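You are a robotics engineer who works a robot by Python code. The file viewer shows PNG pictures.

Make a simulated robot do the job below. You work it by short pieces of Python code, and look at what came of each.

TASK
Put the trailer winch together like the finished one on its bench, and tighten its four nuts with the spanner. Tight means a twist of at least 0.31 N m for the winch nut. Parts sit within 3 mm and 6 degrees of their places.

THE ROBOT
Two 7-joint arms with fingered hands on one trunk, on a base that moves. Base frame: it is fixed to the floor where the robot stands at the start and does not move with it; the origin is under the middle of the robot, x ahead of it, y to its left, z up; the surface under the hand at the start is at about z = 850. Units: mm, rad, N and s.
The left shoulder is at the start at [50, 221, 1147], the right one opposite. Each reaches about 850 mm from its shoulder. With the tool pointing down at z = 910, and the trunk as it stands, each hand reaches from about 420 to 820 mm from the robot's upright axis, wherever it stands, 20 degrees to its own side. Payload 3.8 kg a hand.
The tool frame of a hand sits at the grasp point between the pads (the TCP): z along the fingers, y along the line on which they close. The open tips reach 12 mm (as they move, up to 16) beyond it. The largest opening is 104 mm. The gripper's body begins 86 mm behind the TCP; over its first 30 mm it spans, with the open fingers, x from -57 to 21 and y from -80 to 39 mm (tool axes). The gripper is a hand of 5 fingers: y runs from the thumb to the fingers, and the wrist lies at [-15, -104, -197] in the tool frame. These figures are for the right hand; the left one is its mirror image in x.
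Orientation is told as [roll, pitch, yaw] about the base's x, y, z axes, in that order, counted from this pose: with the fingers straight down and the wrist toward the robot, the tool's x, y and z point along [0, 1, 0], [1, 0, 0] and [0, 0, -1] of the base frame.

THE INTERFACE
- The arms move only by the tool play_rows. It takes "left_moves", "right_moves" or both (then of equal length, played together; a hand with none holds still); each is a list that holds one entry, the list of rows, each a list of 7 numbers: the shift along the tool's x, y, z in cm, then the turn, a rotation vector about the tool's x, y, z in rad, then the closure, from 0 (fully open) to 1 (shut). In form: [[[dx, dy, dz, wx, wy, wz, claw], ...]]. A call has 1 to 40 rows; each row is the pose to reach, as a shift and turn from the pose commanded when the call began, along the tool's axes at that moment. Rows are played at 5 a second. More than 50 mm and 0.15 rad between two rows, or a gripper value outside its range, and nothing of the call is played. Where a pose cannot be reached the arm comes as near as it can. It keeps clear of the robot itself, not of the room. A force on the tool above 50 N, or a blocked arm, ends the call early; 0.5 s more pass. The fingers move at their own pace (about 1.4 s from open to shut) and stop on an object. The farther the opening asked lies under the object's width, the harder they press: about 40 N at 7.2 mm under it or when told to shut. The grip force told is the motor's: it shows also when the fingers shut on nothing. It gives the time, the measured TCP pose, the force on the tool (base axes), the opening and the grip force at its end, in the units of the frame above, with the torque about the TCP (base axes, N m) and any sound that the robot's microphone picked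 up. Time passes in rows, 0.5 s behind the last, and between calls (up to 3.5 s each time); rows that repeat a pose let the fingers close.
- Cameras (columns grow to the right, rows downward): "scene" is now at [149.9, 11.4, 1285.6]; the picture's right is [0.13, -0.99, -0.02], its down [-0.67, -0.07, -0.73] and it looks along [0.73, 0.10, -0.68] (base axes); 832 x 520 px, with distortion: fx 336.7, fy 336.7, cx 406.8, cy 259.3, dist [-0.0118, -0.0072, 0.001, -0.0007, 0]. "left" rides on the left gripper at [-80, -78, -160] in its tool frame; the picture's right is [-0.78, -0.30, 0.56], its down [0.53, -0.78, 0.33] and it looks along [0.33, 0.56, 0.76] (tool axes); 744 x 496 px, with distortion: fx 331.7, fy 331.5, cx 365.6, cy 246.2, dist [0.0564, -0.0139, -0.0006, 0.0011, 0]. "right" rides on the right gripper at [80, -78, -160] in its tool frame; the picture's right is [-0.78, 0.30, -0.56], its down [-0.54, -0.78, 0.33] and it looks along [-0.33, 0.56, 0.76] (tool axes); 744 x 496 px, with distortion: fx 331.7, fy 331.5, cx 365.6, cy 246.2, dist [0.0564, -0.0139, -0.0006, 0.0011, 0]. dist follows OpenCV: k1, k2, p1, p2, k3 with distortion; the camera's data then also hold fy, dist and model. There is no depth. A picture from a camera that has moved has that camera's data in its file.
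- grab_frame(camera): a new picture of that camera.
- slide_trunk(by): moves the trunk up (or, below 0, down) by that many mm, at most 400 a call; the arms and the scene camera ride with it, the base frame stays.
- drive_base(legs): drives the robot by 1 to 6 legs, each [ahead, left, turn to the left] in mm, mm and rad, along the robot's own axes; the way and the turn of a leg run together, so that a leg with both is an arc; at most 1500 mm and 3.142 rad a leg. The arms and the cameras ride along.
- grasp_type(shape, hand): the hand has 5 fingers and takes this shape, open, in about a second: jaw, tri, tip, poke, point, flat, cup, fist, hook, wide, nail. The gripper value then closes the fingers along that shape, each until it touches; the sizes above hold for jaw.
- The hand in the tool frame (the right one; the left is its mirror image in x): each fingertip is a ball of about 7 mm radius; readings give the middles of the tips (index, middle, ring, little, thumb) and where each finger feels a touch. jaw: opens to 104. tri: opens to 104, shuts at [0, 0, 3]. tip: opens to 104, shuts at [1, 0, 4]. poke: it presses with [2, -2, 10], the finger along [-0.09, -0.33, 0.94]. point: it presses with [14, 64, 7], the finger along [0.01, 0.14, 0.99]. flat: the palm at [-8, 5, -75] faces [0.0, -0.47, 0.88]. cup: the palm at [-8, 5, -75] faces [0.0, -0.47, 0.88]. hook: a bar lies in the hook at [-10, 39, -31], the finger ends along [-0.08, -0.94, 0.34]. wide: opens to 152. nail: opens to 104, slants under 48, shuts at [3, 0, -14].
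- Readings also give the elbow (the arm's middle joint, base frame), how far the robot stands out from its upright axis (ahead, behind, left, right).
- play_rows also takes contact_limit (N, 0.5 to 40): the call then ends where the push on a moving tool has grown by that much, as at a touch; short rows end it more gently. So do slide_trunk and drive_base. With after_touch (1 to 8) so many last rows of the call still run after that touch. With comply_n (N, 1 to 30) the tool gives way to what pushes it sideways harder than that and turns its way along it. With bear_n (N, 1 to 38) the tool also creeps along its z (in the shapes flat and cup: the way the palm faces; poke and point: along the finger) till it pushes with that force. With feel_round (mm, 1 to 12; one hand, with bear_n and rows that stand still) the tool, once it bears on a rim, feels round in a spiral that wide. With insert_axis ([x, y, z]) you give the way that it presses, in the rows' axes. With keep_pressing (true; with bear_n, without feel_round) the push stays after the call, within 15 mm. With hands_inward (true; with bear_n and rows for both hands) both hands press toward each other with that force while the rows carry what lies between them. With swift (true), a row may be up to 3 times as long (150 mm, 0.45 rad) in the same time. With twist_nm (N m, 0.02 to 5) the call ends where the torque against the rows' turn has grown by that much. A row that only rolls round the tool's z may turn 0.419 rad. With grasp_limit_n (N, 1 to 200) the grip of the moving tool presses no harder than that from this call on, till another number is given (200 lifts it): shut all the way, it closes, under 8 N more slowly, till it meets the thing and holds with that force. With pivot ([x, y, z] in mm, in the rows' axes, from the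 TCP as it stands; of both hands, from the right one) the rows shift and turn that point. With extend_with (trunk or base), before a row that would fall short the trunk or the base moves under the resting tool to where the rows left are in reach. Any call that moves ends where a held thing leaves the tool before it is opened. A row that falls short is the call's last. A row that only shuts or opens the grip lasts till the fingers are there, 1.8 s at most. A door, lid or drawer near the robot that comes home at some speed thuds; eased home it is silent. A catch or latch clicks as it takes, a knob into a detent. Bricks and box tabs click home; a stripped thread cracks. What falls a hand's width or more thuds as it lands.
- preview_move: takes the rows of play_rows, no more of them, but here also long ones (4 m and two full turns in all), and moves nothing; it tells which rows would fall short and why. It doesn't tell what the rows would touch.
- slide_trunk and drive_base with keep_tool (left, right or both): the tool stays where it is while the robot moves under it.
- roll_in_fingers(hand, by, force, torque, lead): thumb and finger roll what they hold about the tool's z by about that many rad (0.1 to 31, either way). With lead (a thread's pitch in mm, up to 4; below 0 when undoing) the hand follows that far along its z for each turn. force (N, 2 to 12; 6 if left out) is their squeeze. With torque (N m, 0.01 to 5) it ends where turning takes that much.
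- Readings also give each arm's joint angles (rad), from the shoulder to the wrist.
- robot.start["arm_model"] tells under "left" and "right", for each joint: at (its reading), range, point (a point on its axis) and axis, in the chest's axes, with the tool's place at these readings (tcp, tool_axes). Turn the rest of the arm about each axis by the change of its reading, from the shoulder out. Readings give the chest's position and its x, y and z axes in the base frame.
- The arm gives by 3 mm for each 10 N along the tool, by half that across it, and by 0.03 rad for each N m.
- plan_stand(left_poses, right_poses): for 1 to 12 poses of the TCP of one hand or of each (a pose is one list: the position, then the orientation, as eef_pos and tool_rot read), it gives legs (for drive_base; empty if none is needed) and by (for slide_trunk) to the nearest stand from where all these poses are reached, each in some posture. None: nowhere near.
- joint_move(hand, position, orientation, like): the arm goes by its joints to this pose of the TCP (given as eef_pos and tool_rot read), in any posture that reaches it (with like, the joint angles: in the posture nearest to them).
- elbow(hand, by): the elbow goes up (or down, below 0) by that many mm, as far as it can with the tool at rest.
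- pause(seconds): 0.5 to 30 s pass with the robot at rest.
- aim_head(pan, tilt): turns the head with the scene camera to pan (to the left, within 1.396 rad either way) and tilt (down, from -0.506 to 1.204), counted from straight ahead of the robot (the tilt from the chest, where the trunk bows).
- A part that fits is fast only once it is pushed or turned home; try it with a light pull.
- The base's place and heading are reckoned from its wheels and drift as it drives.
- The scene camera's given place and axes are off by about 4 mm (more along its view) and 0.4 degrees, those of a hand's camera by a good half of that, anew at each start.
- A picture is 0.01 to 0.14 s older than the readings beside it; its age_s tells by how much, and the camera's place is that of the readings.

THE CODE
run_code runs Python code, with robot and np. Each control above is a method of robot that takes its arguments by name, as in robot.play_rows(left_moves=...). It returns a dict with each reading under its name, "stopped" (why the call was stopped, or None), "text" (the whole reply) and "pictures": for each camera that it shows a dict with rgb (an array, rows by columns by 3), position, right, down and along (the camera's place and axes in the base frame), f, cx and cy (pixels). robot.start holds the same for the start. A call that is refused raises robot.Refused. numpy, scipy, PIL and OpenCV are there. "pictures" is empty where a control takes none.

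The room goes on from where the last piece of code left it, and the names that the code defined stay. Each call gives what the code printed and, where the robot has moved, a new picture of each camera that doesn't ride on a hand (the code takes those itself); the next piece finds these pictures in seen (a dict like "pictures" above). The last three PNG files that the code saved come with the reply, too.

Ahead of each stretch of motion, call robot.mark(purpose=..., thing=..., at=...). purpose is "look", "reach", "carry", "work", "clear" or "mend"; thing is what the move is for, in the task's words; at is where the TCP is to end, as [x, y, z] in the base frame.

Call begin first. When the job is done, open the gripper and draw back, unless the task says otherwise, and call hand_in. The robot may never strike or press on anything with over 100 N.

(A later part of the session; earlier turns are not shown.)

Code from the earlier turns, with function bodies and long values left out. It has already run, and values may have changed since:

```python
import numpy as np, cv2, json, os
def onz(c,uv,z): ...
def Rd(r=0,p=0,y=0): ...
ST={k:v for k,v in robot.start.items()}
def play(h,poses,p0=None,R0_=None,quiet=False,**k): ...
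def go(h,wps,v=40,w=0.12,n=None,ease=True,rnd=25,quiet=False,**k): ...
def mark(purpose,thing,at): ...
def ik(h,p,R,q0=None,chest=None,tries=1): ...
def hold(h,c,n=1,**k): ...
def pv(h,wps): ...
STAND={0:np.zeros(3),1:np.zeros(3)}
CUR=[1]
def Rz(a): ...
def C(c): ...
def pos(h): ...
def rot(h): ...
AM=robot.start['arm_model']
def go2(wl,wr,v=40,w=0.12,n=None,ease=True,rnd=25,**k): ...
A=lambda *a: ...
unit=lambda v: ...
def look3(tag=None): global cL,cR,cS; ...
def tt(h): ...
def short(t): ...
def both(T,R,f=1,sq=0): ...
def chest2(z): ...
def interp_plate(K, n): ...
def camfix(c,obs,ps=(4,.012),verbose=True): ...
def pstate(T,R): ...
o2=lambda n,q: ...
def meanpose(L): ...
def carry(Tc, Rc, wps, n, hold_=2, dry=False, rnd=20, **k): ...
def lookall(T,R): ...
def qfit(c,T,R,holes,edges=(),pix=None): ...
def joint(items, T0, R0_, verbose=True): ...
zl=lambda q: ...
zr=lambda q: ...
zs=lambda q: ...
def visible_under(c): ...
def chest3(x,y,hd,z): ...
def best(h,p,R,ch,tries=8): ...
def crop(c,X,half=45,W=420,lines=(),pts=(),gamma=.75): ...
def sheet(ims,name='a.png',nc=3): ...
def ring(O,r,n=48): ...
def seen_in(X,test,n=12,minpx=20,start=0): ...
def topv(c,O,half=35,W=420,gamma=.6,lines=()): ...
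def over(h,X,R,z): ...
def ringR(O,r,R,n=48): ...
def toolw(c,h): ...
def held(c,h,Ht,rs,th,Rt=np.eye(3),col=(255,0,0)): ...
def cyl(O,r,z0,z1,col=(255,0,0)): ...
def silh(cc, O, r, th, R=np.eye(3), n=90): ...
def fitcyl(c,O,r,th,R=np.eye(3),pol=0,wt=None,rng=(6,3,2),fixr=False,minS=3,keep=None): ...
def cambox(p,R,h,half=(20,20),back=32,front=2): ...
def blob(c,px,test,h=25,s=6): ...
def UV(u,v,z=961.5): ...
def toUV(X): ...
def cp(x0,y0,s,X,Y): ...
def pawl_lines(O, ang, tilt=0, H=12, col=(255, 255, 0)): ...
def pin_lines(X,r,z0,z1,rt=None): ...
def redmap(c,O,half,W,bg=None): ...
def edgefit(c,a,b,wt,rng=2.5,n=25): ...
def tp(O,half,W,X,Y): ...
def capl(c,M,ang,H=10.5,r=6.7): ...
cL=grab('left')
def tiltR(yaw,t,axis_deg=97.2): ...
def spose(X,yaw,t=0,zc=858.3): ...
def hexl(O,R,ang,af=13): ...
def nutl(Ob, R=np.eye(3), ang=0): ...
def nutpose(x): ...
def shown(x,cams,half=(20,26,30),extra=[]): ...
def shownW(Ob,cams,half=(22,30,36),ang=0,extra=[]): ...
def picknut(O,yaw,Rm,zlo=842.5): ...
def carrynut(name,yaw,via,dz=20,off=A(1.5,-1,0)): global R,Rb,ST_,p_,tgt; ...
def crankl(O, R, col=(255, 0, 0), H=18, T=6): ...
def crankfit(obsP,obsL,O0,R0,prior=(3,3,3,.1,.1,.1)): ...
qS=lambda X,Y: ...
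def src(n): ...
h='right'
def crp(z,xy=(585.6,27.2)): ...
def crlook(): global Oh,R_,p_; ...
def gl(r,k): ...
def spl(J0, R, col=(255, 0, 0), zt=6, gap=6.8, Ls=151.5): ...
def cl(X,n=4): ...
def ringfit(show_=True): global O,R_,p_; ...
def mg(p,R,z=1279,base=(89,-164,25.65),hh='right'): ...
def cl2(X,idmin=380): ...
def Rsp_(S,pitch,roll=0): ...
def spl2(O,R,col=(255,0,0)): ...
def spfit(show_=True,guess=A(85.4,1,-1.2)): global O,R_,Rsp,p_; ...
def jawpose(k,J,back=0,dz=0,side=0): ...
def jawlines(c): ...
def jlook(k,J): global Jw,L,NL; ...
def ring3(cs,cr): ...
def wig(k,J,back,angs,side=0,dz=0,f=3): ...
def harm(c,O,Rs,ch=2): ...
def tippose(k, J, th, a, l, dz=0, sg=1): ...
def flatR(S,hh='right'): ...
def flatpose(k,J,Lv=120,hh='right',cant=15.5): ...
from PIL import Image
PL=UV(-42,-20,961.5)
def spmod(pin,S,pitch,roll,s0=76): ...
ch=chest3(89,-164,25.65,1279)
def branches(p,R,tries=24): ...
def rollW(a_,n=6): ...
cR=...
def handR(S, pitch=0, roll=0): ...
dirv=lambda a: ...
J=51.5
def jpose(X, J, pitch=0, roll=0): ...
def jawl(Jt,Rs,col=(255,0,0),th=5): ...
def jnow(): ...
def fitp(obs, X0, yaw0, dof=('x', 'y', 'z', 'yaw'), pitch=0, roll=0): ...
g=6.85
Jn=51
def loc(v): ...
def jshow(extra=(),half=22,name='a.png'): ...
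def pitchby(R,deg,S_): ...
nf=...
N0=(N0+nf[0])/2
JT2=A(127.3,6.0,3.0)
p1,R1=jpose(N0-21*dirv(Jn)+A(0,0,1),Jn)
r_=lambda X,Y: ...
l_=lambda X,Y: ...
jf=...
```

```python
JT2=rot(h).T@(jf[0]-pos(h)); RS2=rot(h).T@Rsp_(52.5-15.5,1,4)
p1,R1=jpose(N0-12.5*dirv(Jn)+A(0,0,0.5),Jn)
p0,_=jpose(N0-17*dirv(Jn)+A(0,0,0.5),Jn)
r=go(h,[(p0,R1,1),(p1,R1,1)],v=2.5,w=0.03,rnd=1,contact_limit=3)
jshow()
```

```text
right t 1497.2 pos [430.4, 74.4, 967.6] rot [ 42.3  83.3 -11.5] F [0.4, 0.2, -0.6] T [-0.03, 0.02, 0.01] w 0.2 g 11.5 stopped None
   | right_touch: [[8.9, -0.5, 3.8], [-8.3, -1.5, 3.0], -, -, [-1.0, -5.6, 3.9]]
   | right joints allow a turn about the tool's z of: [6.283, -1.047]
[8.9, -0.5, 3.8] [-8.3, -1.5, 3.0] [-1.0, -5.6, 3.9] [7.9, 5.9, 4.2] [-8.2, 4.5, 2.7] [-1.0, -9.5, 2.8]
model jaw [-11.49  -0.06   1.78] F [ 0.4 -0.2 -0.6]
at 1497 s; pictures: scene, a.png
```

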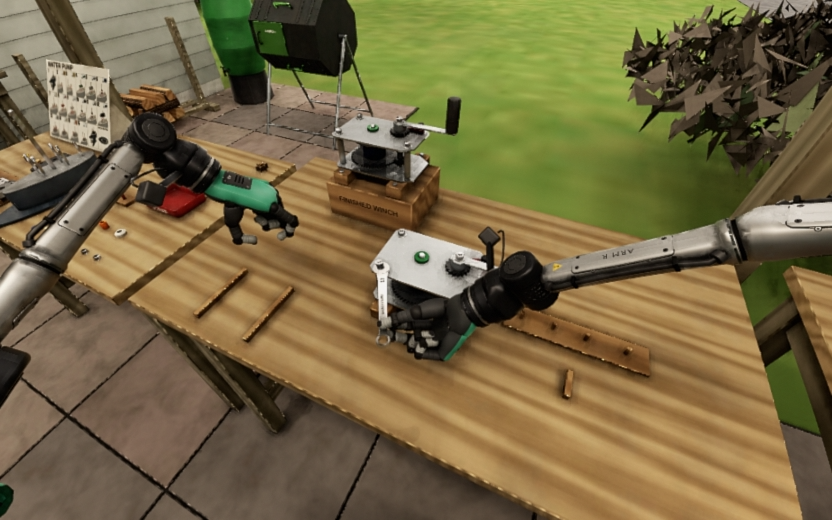

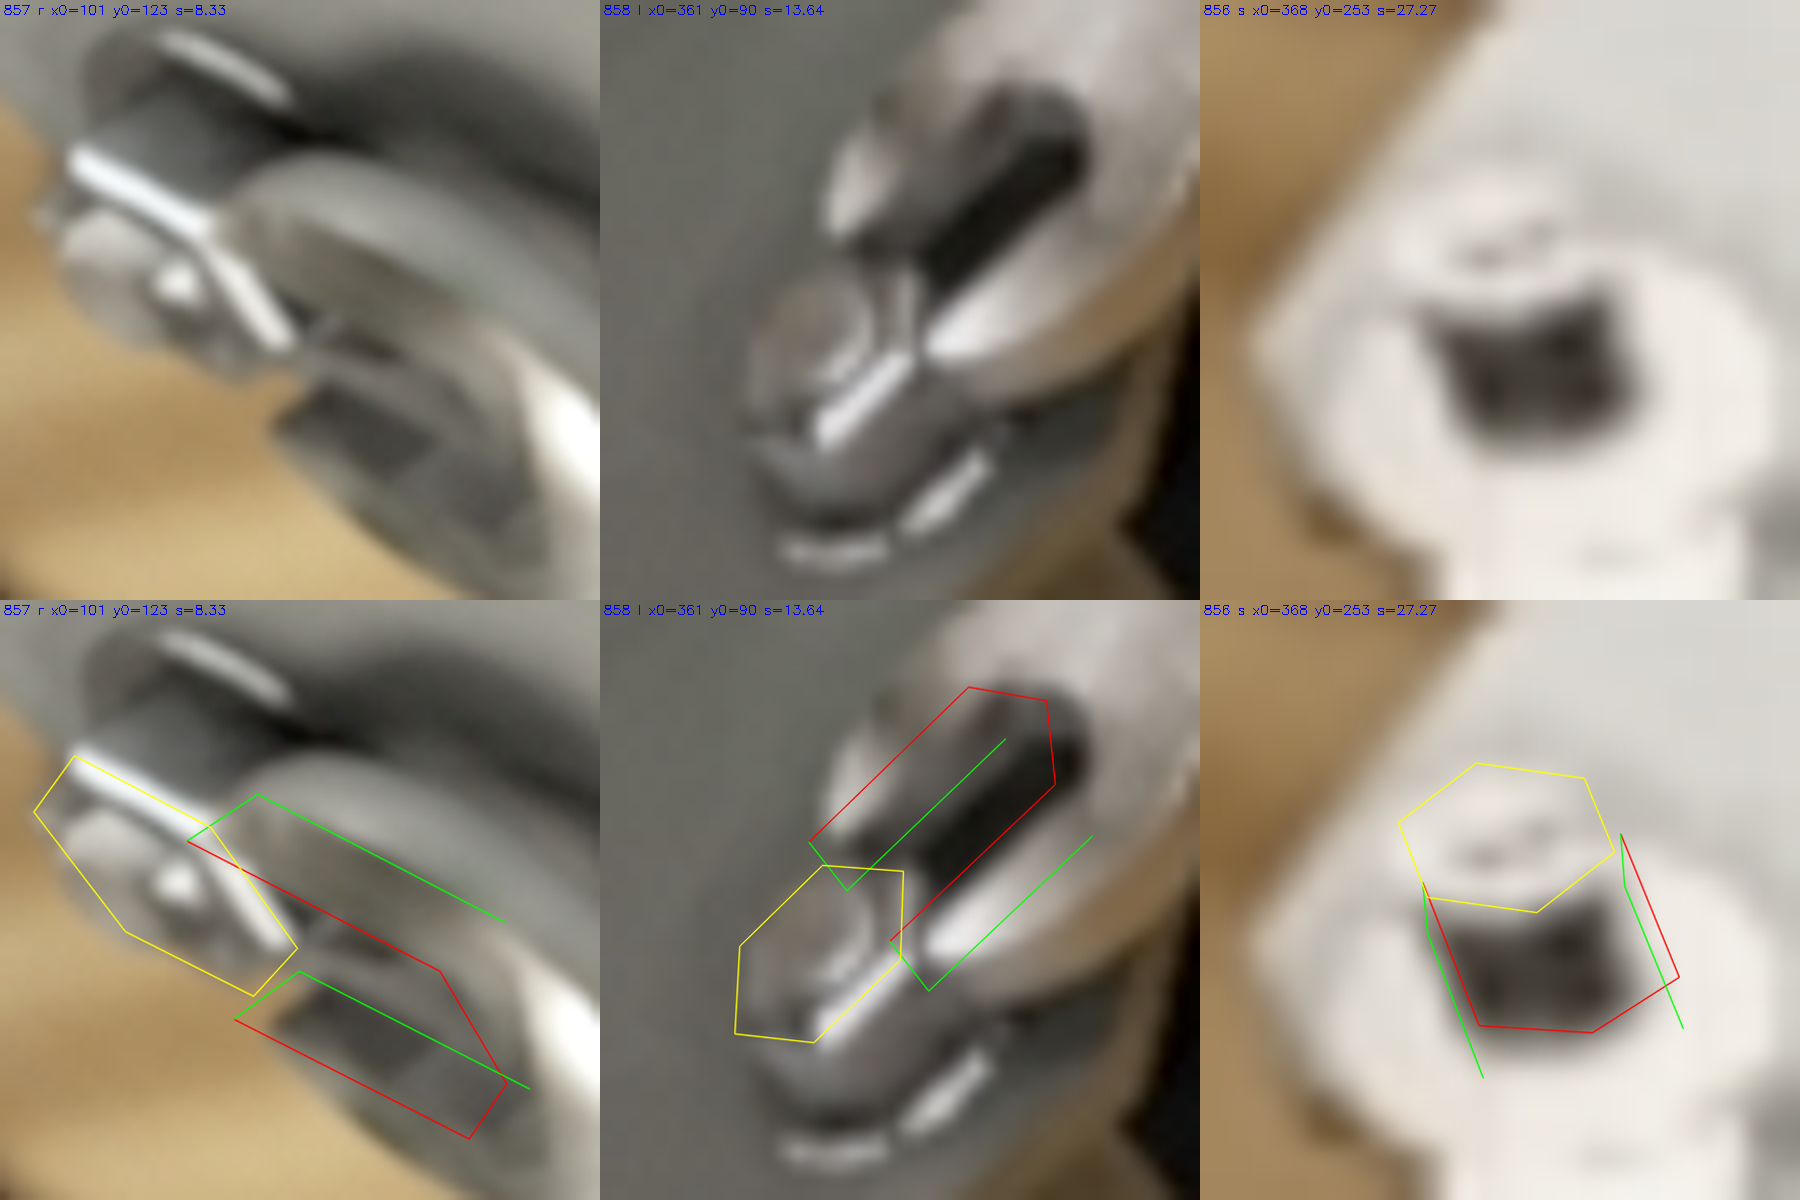

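```python
def swing(deg,f=2.5,n=None,piv=None,dz=0,**k):
    p=pos(h); R=rot(h); c0=N0 if piv is None else piv
    n=n or max(3,int(abs(deg)/1.5))
    rows=[]
    for i in range(n):
        Z=Rz(np.radians(deg*(i+1)/n)); rows.append((c0+Z@(p-c0)+A(0,0,dz*(i+1)/n),Z@R,1))
    if f:
        d=c0-p; d[2]=0; d=Rz(np.radians(deg/2+4))@unit(d)
        k=dict(k,bear_n=f,insert_axis=[float(x) for x in R.T@d])
    return play(h,rows,quiet=True,**k)
def rad(): 
    d=N0-(pos(h)+rot(h)@A(0,-2,3.5)); return round(float(np.hypot(*d[:2])),1),round(float(np.degrees(np.arctan2(d[1],d[0]))),1),round(float(d[2]),1)
def Fw(key='right_wrist_force'):
    a=np.radians(rad()[1]); return np.round(Rz(STAND[CUR[0]][2]-a)@A(*ST[key]),1)
print(short(pv(h,[(N0+Rz(np.radians(a))@(pos(h)-N0),Rz(np.radians(a))@rot(h)) for a in (8,16,24,32)])))
print(rad())
ims=[];ims2=[]
Xm=N0-5*dirv(Jn)-A(0,0,2)
for d in (0.01,8,8):
    r=swing(d,n=5,dz=-0.5); look3(); print(rad(),Fw(),ST['right_wrist_torque'],r['stopped'])
    L=nutl(N0-A(0,0,9),ang=Jn+30)[1:2]
    ims+=[crop(cR,Xm,22,500,L)]; ims2+=[crop(cL,Xm,22,500,L)]
    if rad()[0]<131: break
sheet(ims+ims2,'a.png',len(ims))
```

```text
every row is in reach
(139.5, 38.8, 1.9)
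(136.7, 38.4, 3.7) [-1.6  0.  -0.3] [-0.04, 0.01, 0.03] None
(136.5, 46.7, 3.0) [-2.9 -0.2 -0.7] [-0.03, -0.01, 0.0] None
(140.1, 52.8, 2.9) [-9.4  7.   2.5] [-0.1, -0.16, -0.83] None
at 1501 s; pictures: scene, a.png
```

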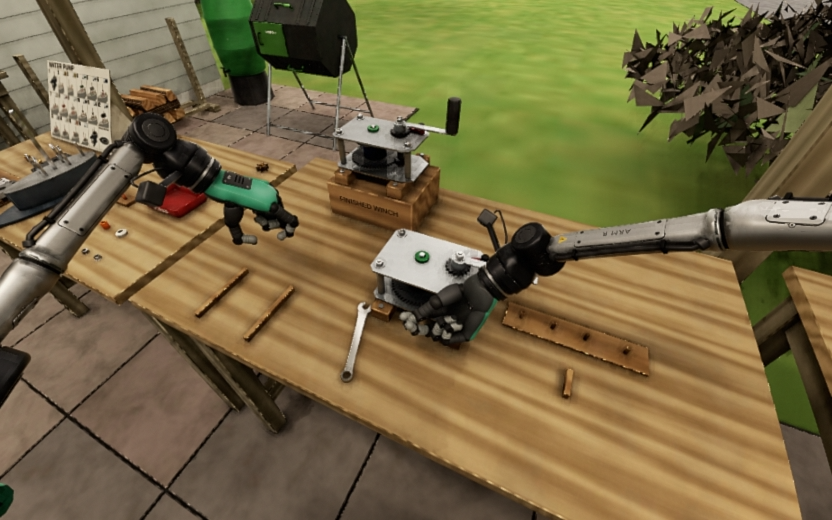

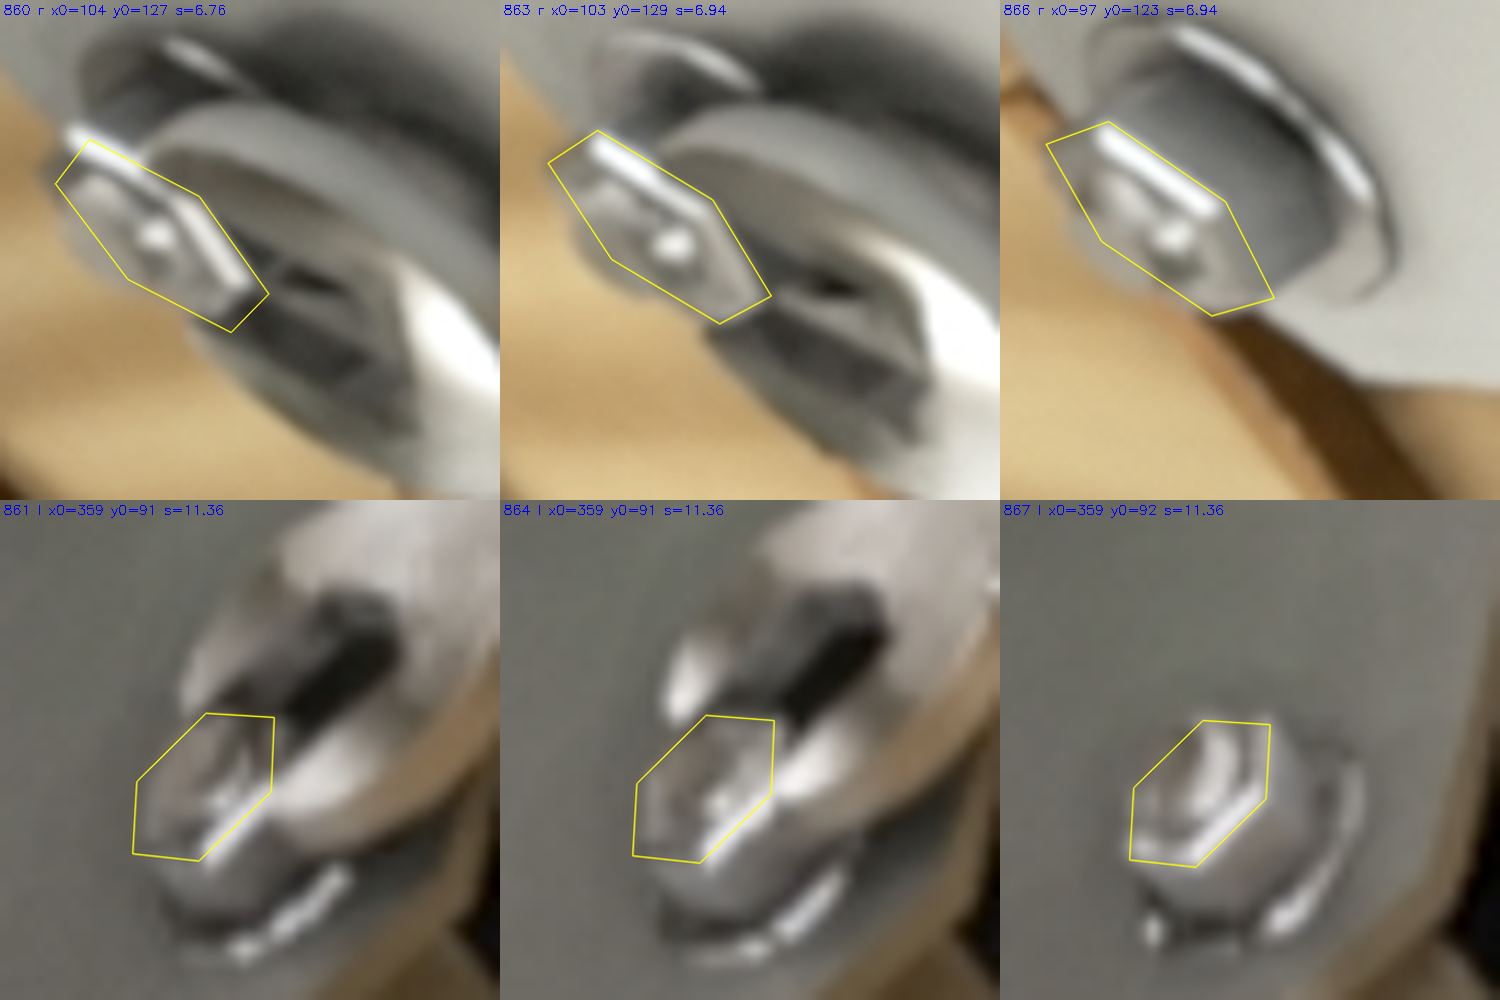

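```python
print(ST.get('heard'),ST['right_gripper_width'],ST['right_fingertips'])
Fv=Rz(STAND[CUR[0]][2])@A(*ST['right_wrist_force']); print(Fv)
p=pos(h); R=rot(h)
mark('mend','spanner',p+A(-45,0,25))
r=go(h,[(p+A(-20,-2,4),R,0.9),(p+A(-45,0,25),Rz(np.radians(-8))@R,0.75)],v=14)
look3()
Image.fromarray(cR['rgb']).save('r.png'); Image.fromarray(cL['rgb']).save('l.png')
```

```text
snap 0.2 [[9.2, -2.0, 2.2], [-10.3, -3.8, 0.1], [-24.2, -4.1, -65.8], [-38.5, -5.0, -69.9], [0.1, 7.1, -2.2]]
[-11.25  -3.24   2.5 ]
right t 1503.2 pos [417.8, 49.9, 990.4] rot [39.  83.4 -6.5] F [0.5, -0.7, 0.4] T [-0.01, -0.02, -0.03] w 24.1 g 0.1 stopped None
   | right joints allow a turn about the tool's z of: [5.585, -1.222]
at 1503 s; pictures: scene, r.png, l.png
```

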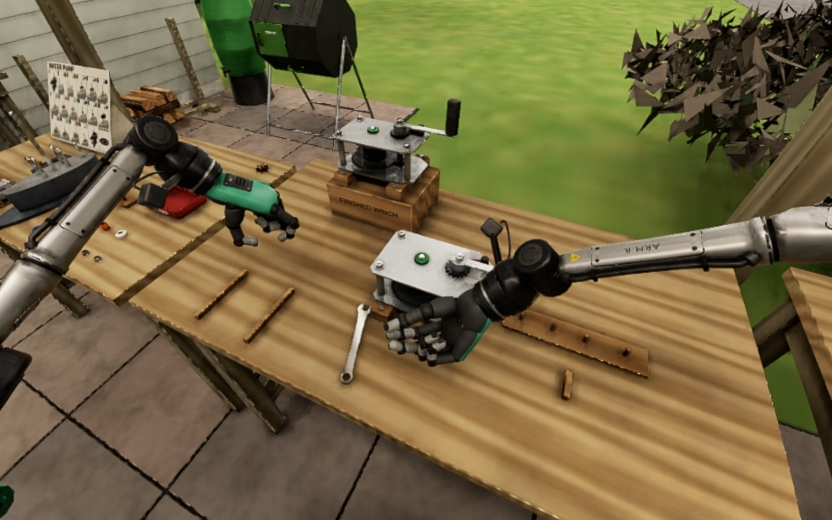

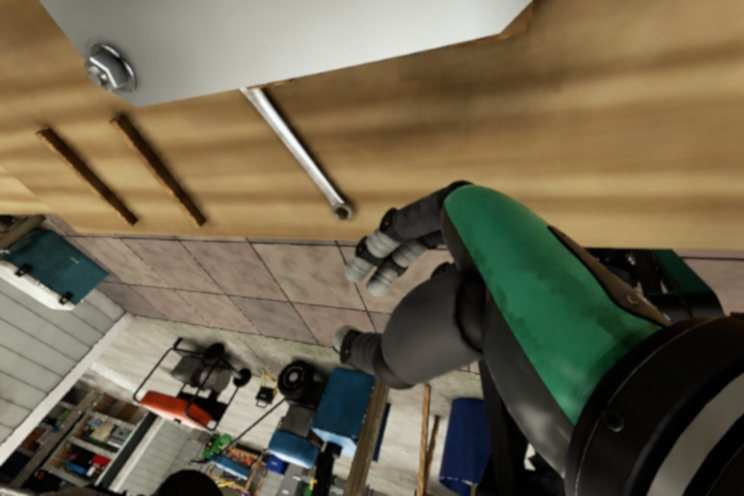

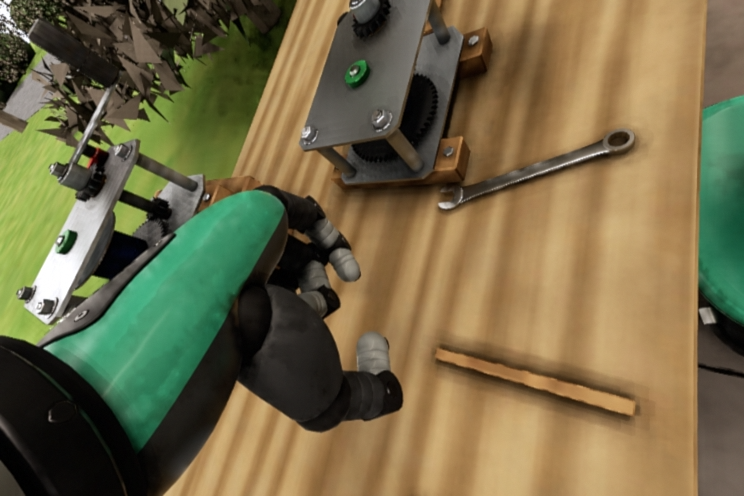

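```python
a=onz(C(cL),(619,140),858); b=onz(C(cL),(450,198),856); print(a,b,np.degrees(np.arctan2(*(b-a)[1::-1])),onz(C(cS),(347,376),858))
O=a.copy(); S0=np.degrees(np.arctan2(*(b-a)[1::-1]))-1; Rsp=Rsp_(S0,0,0)
ims=[crop(cL,O+Rsp@A(76,0,0),100,600,spl2(O,Rsp)),crop(cS,O+Rsp@A(76,0,0),100,600,spl2(O,Rsp)),crop(cL,O,18,600),crop(cL,O+Rsp@A(150,0,0),25,600)]
sheet(ims,'a.png',2)
Pk=O+Rsp@A(77,0,-14)
for hh in ('left','right'):
    for y in (S0+90,S0-90): print(hh,'pick',round(y),mg(Pk,Rd(0,0,y),hh=hh))
    for y in (85,100,120,-95,-80,-60): print(hh,'place',y,mg(A(538,73,955),Rd(0,0,y),hh=hh))
```

```text
[353.22 114.48 858.  ] [487.48 178.93 856.  ] 25.64505729999933 [355.07 113.52 858.  ]
left pick 115 (0.22, 6)
left pick -65 (0.74, 5)
left place 85 (0.29, 5)
left place 100 (0.29, 1)
left place 120 (0.24, 1)
left place -95 (0.69, 1)
left place -80 (0.81, 1)
left place -60 (0.73, 6)
right pick 115 (0.5, 1)
right pick -65 None
right place 85 (0.57, 1)
right place 100 (0.7, 1)
right place 120 (0.78, 1)
right place -95 None
right place -80 (0.0, 1)
right place -60 (0.19, 1)
at 1503 s; pictures: a.png
```

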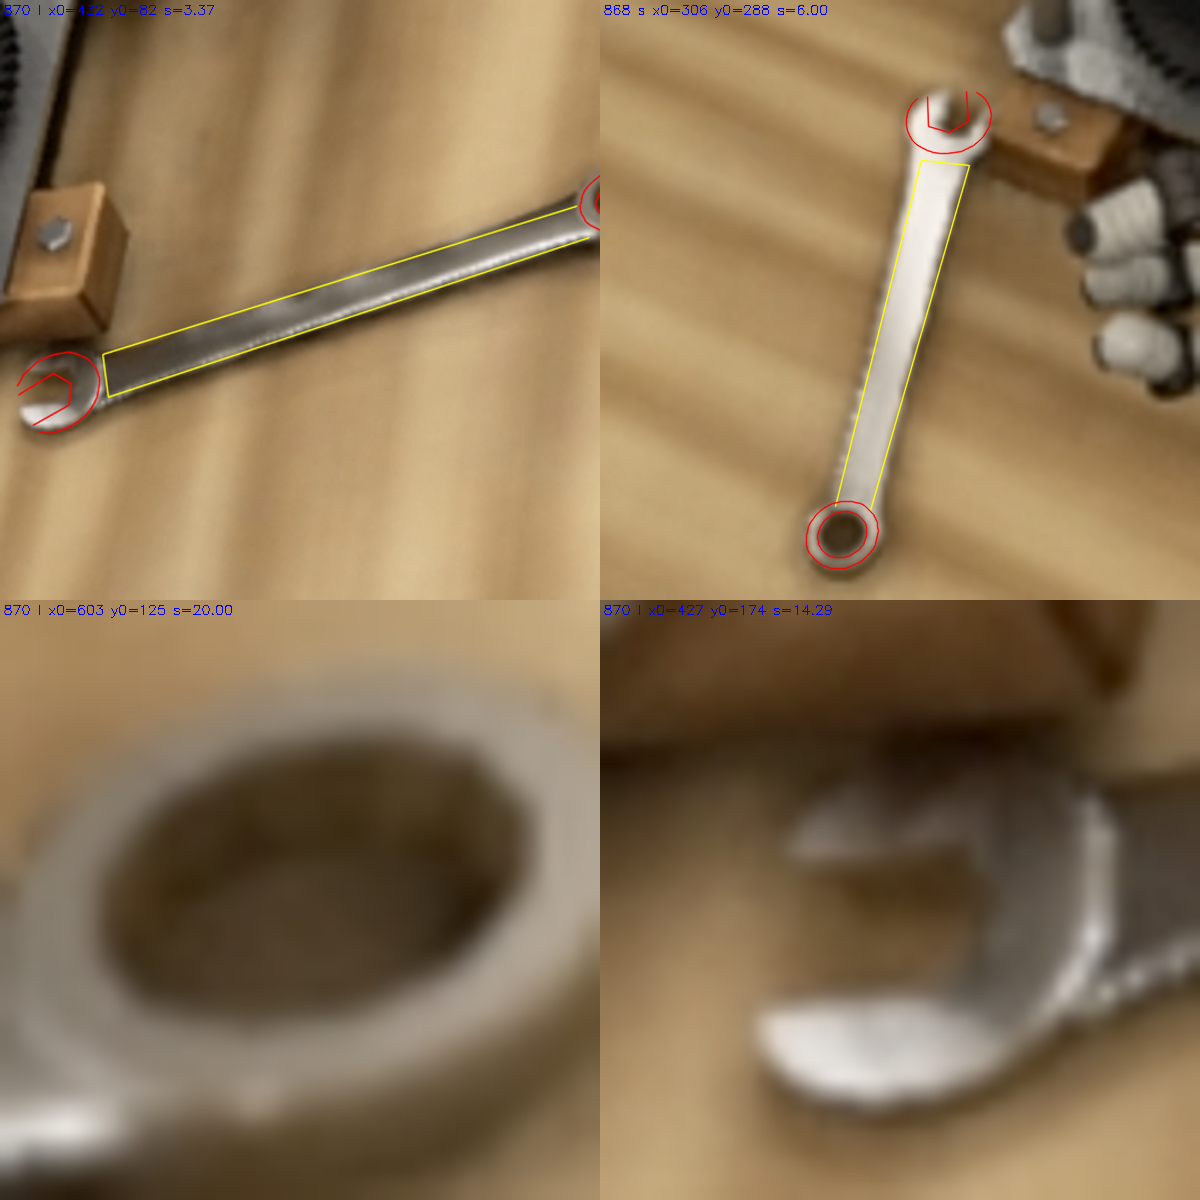

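```python
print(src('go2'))
FLIP=-1
S0=26.2; O=A(353.8,114.2,858); Rsp=Rsp_(S0,0,0)
hl='left'
RgL=tiltR(S0-90,-7,S0+90)
print(RgL)
pinL=A(-3,1,-14.4)
G=O+Rsp@A(77.5,0,0); G[2]=857.4
tgL=G-RgL@A(-3,-1,-14.4); print(tgL)
R1=Rd(0,0,85.2); PT=PL-R1@A(-3.3,-2,0)
WL=[(tgL+A(0,0,25),RgL),(tgL,RgL),(tgL+A(-5,0,130),Rd(0,0,-60)),(A(450,130,1010),Rd(0,0,-10)),(A(490,100,1015),Rd(0,0,40)),(A(PT[0],PT[1],990),R1),(A(PT[0],PT[1],955),R1)]
print(pv(hl,WL))
q=np.array(ST['left_joint angles']); RGL=np.array(AM['left']['range'])
for p_,R_ in WL:
    e,q=ik(hl,p_,R_,q0=q,chest=ch); print(np.round(q,2),round(e,1),np.round(np.minimum(q-RGL[:,0],RGL[:,1]-q).min(),2))
print(pv(h,[(A(400,-110,985),flatR(5))]))
```

```text
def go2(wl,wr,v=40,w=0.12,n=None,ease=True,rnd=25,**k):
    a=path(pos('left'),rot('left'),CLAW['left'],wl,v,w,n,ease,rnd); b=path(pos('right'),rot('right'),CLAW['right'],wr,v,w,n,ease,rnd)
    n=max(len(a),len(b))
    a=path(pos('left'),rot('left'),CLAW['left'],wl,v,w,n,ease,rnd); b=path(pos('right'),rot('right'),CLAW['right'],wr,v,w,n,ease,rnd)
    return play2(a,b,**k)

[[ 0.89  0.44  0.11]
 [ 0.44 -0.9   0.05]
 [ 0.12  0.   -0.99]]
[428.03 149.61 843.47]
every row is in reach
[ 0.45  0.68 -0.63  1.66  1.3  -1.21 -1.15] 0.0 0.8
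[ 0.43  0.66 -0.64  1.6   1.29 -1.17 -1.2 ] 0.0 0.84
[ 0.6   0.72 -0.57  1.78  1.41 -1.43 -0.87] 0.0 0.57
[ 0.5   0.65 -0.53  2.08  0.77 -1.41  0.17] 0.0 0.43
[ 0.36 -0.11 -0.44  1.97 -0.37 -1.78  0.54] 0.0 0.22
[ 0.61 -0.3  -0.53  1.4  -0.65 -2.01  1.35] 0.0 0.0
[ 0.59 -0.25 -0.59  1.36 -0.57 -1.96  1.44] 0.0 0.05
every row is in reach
at 1503 s; pictures: scene
```

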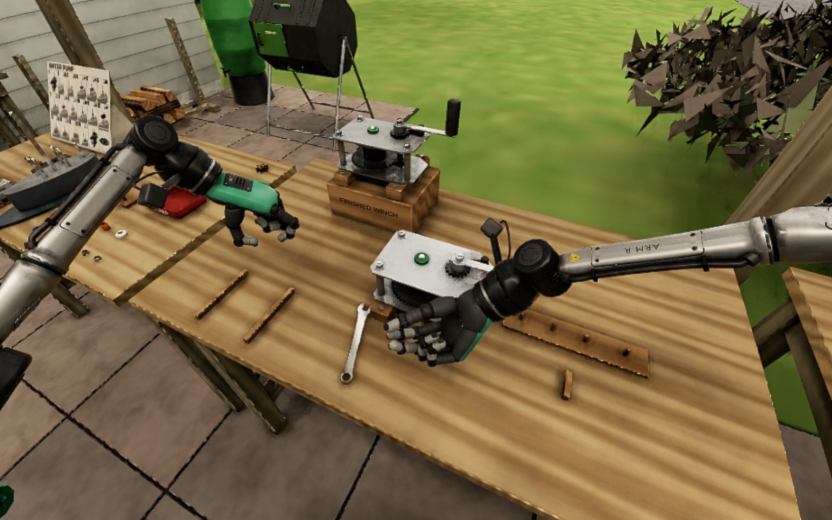

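```python
mark('mend','spanner',tgL)
r=go2([(A(408,215,930),tiltR(-58,-6,S0+90),0.74),(tgL+A(-3,0,40),RgL,0.74),(tgL+A(-1.8,-0.9,16),RgL,0.74)],[(A(400,-20,990),flatR(15),0.7),(A(400,-110,985),flatR(5),0.7)],v=30,rnd=15)
look3()
print(pos(hl),ST['left_fingertips'])
tips=[pos(hl)+rot(hl)@A(*ST['left_fingertips'][i]) for i in (0,4)]
L=spl2(O,Rsp)
ims=[crop(cL,O+Rsp@A(45,0,0),70,600,L),crop(cS,O+Rsp@A(76,0,0),100,600,L),crop(cR,O+Rsp@A(76,0,0),100,600,L)]
sheet(ims,'a.png',3)
```

```text
left t 1508.3 pos [438.5, 157.0, 858.5] rot [  7.1   0.1 -63. ] F [-0.2, 0.0, 0.5] T [-0.05, 0.02, -0.01] w 27.8 g 0.2 stopped None
   | left joints allow a turn about the tool's z of: [2.443, -2.269]
   | right joints allow a turn about the tool's z of: [5.76, 0.0]
right t 1508.3 pos [416.3, -103.2, 984.9] rot [149.7  89.7  65.2] F [-0.8, 0.5, -0.3] T [0.0, 0.02, 0.0] w 30.3 g 0.0 stopped None
   | left joints allow a turn about the tool's z of: [2.443, -2.269]
   | right joints allow a turn about the tool's z of: [5.76, 0.0]
[424.93 148.32 858.5 ] [[-2.0, 20.9, -12.4], [9.3, -4.6, -47.0], [25.2, -7.0, -55.3], [35.7, -8.9, -62.2], [-2.0, -21.0, -15.2]]
at 1508 s; pictures: scene, a.png
```

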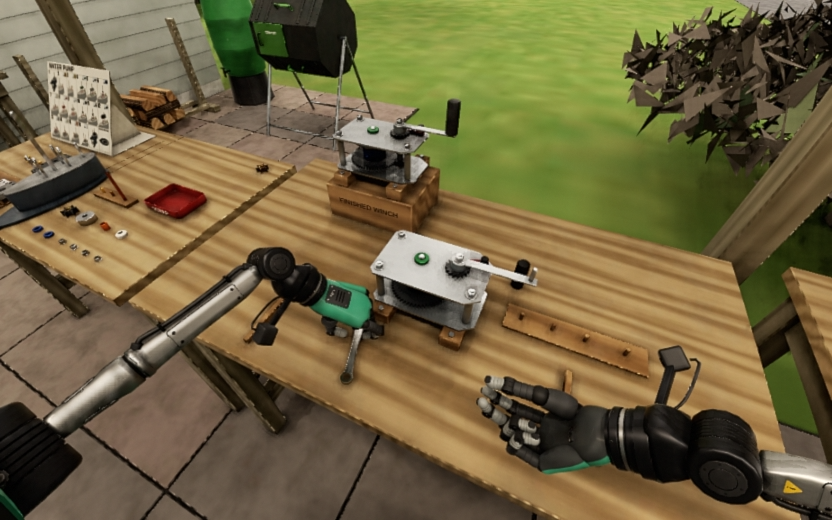

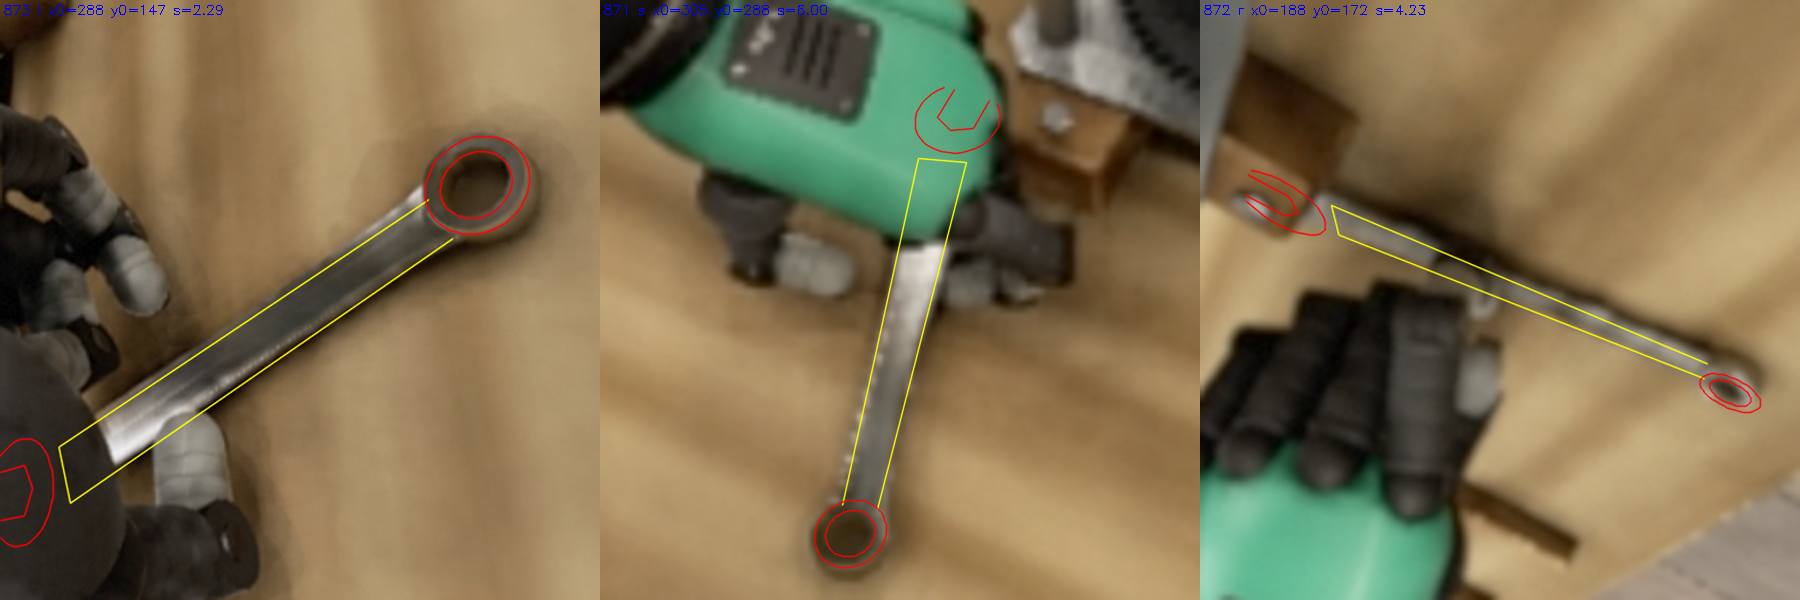

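```python
r=go(hl,[(tgL+A(0,0,2.0),RgL,0.74)],v=8,contact_limit=4)
r=hold(hl,0.74,3,bear_n=3)
r=hold(hl,1,5,bear_n=3,grasp_limit_n=5)
print(tt(hl),ST['left_fingertips'])
p=pos(hl); R=rot(hl)
if ST['left_gripper_width']>5:
    r=go(hl,[(p+A(-6,-1,34),R,1)],v=7)
print(tt(hl),ST['left_fingertips'])
look3()
O1=O+(pos(hl)-p); L=spl2(O1,Rsp)
ims=[crop(cL,O1+Rsp@A(45,0,0),70,600,L),crop(cS,O1+Rsp@A(76,0,0),100,600,L),crop(cR,O1+Rsp@A(76,0,0),100,600,L)]
sheet(ims,'a.png',3)
```

```text
left t 1509.4 pos [441.6, 159.7, 846.3] rot [  7.1   0.  -63. ] F [-0.2, 0.1, -0.1] T [-0.02, 0.0, 0.01] w 27.8 g 0.1 stopped None
   | left joints allow a turn about the tool's z of: [2.443, -2.094]
left t 1510.3 pos [442.9, 159.9, 843.7] rot [  7.2  -0.2 -63. ] F [0.4, -1.2, 2.5] T [-0.04, 0.0, 0.0] w 27.8 g 0.0 stopped None
   | left_mean force: [0.15, -0.43, 1.22]
   | left_touch: [[-5.4, 16.3, -6.8], -, -, -, -]
   | right_mean force: [0.13, 0.13, 0.43]
   | left joints allow a turn about the tool's z of: [2.443, -2.094]
left t 1512.0 pos [442.6, 160.1, 843.9] rot [  7.2  -0.1 -63.1] F [0.7, -0.4, 3.1] T [-0.02, 0.0, -0.03] w 9.3 g 5.0 stopped None
   | left_mean force: [0.99, -0.86, 3.27]
   | left_touch: [[-1.8, 6.5, -9.0], -, -, -, [-3.5, -7.9, -11.0]]
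   | right_mean force: [0.02, -0.15, -0.05]
   | left joints allow a turn about the tool's z of: [2.443, -2.094]
[-1.8, 6.5, -9.0] None [-3.5, -7.9, -11.0] [[-3.6, 11.0, -13.8], [8.5, -2.7, -52.4], [24.5, -6.7, -58.4], [34.7, -9.9, -65.4], [-3.2, -14.4, -15.3]]
left t 1513.8 pos [436.4, 158.0, 876.7] rot [  7.1  -0.2 -63. ] F [-0.5, 0.6, -0.9] T [-0.01, 0.01, 0.0] w 8.2 g 5.3 stopped None
   | left_touch: [[-0.3, 4.1, -7.3], -, -, -, [-1.8, -7.8, -8.9]]
   | left joints allow a turn about the tool's z of: [2.443, -2.443]
[-0.3, 4.1, -7.3] None [-1.8, -7.8, -8.9] [[-4.2, 9.4, -13.7], [8.3, -3.3, -57.2], [24.4, -5.0, -63.9], [37.1, -6.7, -69.5], [-3.2, -14.4, -15.3]]
at 1514 s; pictures: scene, a.png
```

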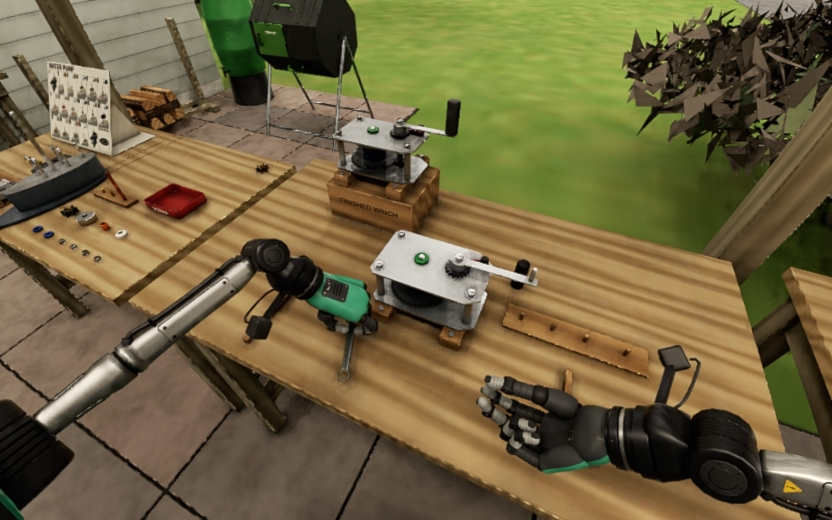

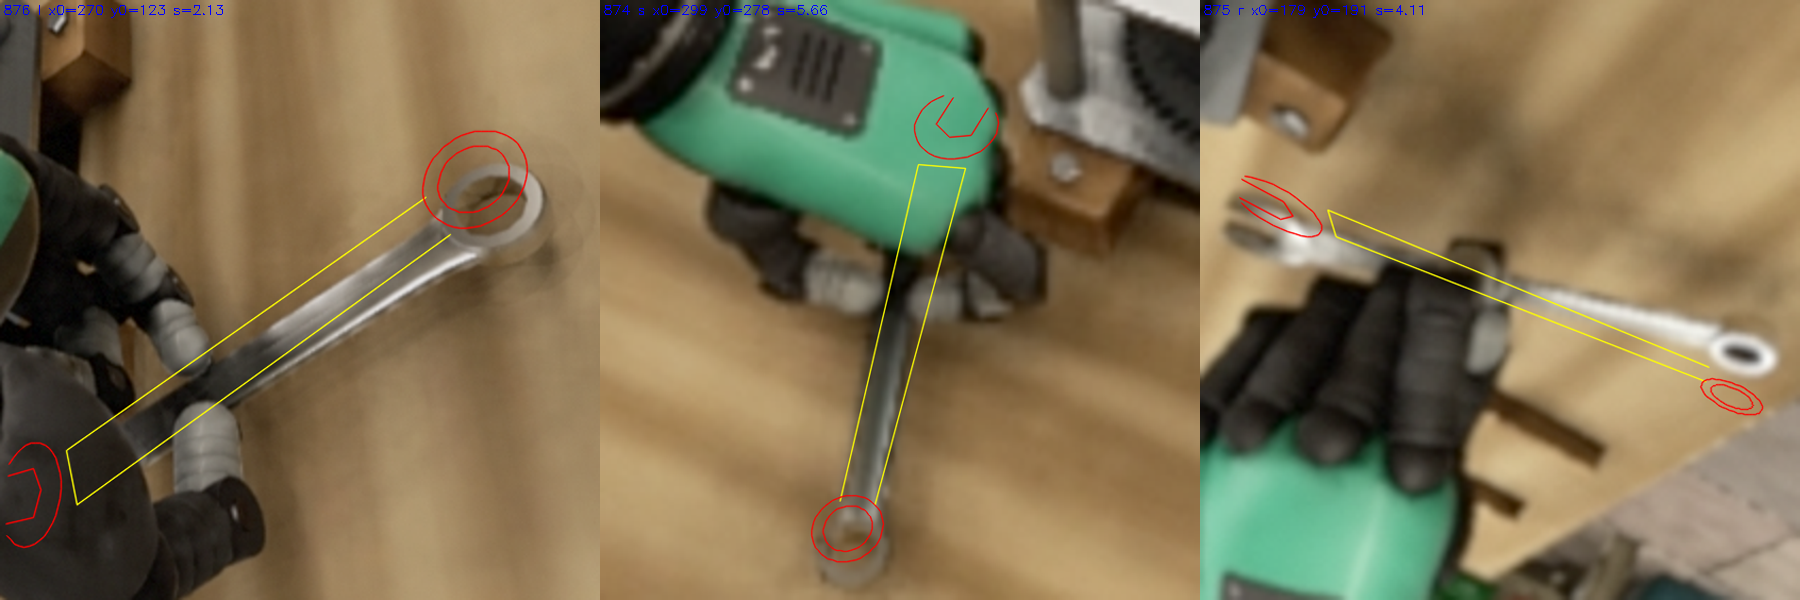

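```python
R1=Rd(0,0,85.2); PT=PL-R1@A(-3.5,-2,0)
wps=[(A(402,136,925),tiltR(-62,-3,S0+90),1),(A(405,130,995),Rd(0,0,-45),1),(A(455,125,1010),Rd(0,0,5),1),(A(505,100,1010),Rd(0,0,60),1),(A(PT[0]-4,PT[1]+3,1000),R1,1),(A(PT[0],PT[1],978),R1,1)]
print(short(pv(hl,[(a,b) for a,b,c in wps])))
mark('carry','spanner',A(PT[0],PT[1],955))
r=go(hl,wps,v=20,w=0.1,rnd=12)
print(tt(hl),ST['left_fingertips'],pos(hl),np.round(ST['left_joint angles'],2))
look3()
pin=pos(hl)+rot(hl)@A(-3.5,-2,-8); O2,R2=spmod(pin,175,0,0,77)
L=spl2(O2,R2)
ims=[crop(cL,O2+R2@A(45,0,0),80,600,L),crop(cS,O2+R2@A(76,0,0),100,600,L),crop(cR,O2+R2@A(76,0,0),100,600,L)]
sheet(ims,'a.png',3)
```

```text
every row is in reach
left t 1522.5 pos [549.2, 83.9, 978.3] rot [ 0.3  0.1 85.8] F [0.8, -0.2, -1.3] T [-0.01, 0.01, -0.03] w 8.1 g 4.9 stopped None
   | left_touch: [[1.6, 5.0, -8.1], -, -, -, [-1.2, -7.5, -9.0]]
   | left joints allow a turn about the tool's z of: [1.92, -1.222]
[1.6, 5.0, -8.1] None [-1.2, -7.5, -9.0] [[-4.2, 10.2, -13.6], [8.3, -3.3, -57.2], [24.4, -5.0, -63.9], [37.1, -6.7, -69.5], [-3.2, -14.4, -15.3]] [534.57  73.64 978.3 ] [ 1.58  0.14 -1.82  1.39  1.12 -1.75  2.3 ]
at 1522 s; pictures: scene, a.png
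```

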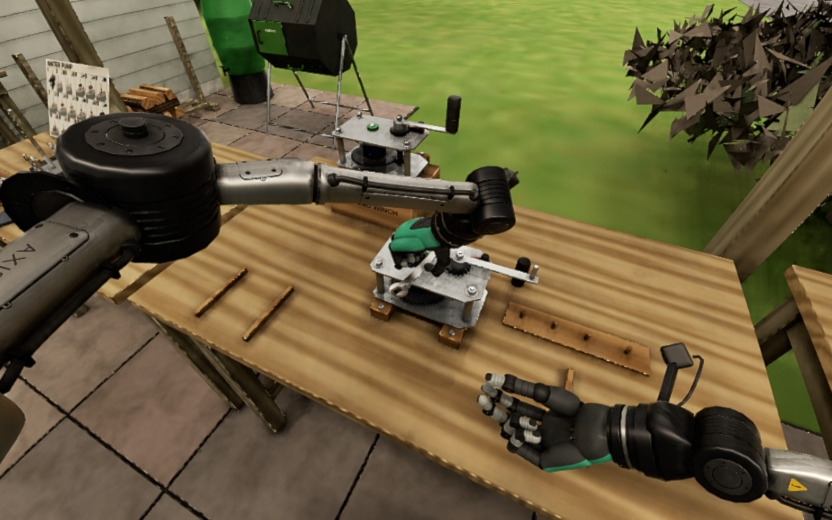

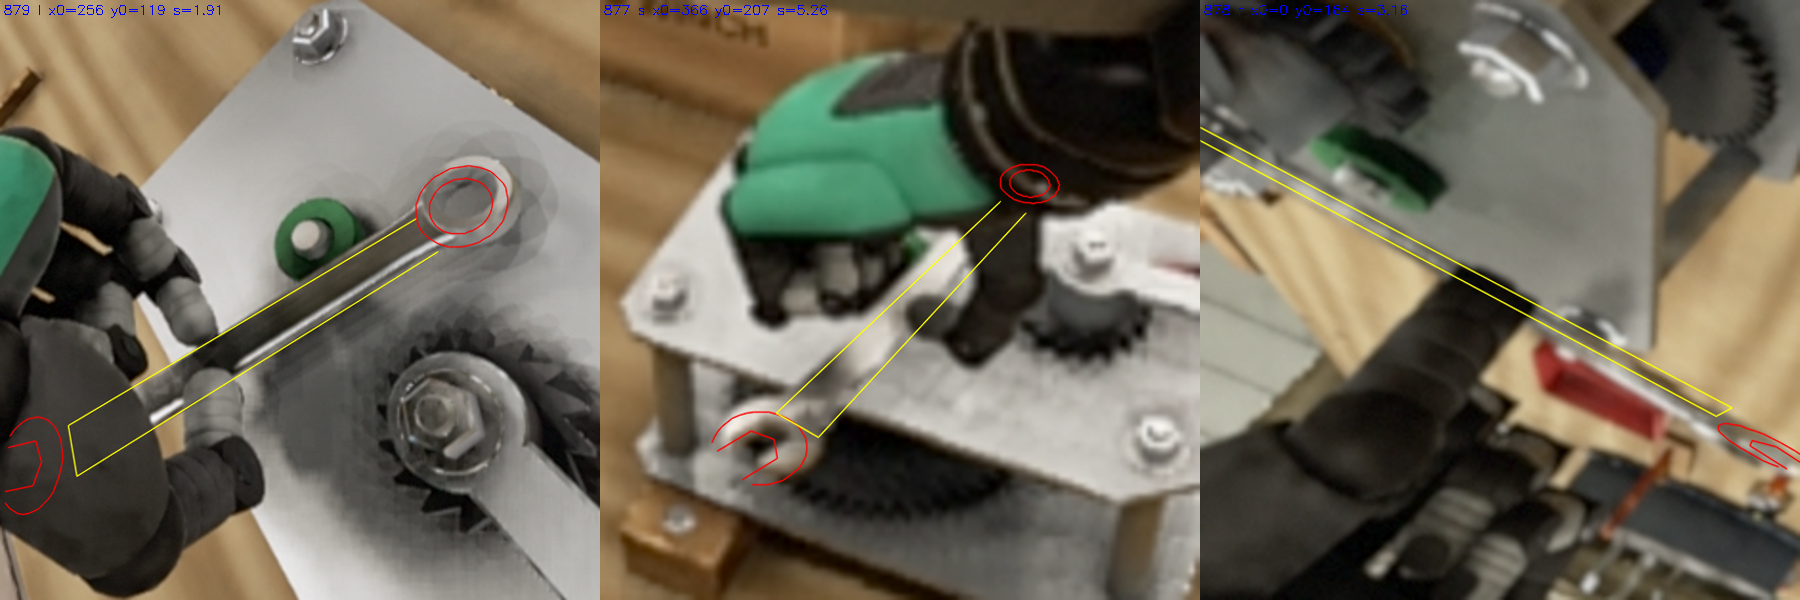

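```python
r=go(hl,[(A(PT[0],PT[1],955.3),R1,1)],v=5,contact_limit=2)
p=pos(hl); R=rot(hl); print(p)
mark('clear','spanner',A(450,300,1015))
r=play(hl,[(p,R,0.88),(p,R,0.8),(p+A(0,0,1),R,0.77),(p+A(0,0,5),R,0.77),(p+A(0,0,16),R,0.77),(p+A(-3,3,34),R,0.77),(p+A(-6,8,50),R,0.77)])
look3()
O=A(614.5,66,970); R2=Rsp_(175,-2,0); L=spl2(O,R2)
ims=[crop(cL,O+R2@A(45,0,0),80,600,L),crop(cS,O+R2@A(76,0,0),100,600,L),crop(cR,O+R2@A(76,0,0),100,600,L),crop(cL,O,16,600)]
sheet(ims,'a.png',2)
```

```text
left t 1524.8 pos [549.9, 85.5, 957.2] rot [-0.1 -0.2 86.2] F [0.4, 1.4, 0.4] T [0.02, -0.01, -0.01] w 8.2 g 5.1 stopped stopped in row 7 (left hand): the force on the tool changed by as much as was asked; the commanded pose now lies on the row's line, as far along as the tool got
   | left_touch: [[0.9, 5.3, -9.3], -, -, -, [-0.9, -8.6, -9.1]]
   | left joints allow a turn about the tool's z of: [1.92, -1.047]
   | stopped in row 7 (left hand): the force on the tool changed by as much as was asked; the commanded pose now lies on the row's line, as far along as the tool got
[535.29  75.23 957.2 ]
left t 1527.3 pos [542.3, 94.2, 1006.3] rot [-0.1 -0.2 86.2] F [-1.0, -0.1, 0.3] T [0.0, -0.02, -0.02] w 24.2 g 0.0 stopped None
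   | left joints allow a turn about the tool's z of: [4.014, -1.222]
at 1527 s; pictures: scene, a.png
```

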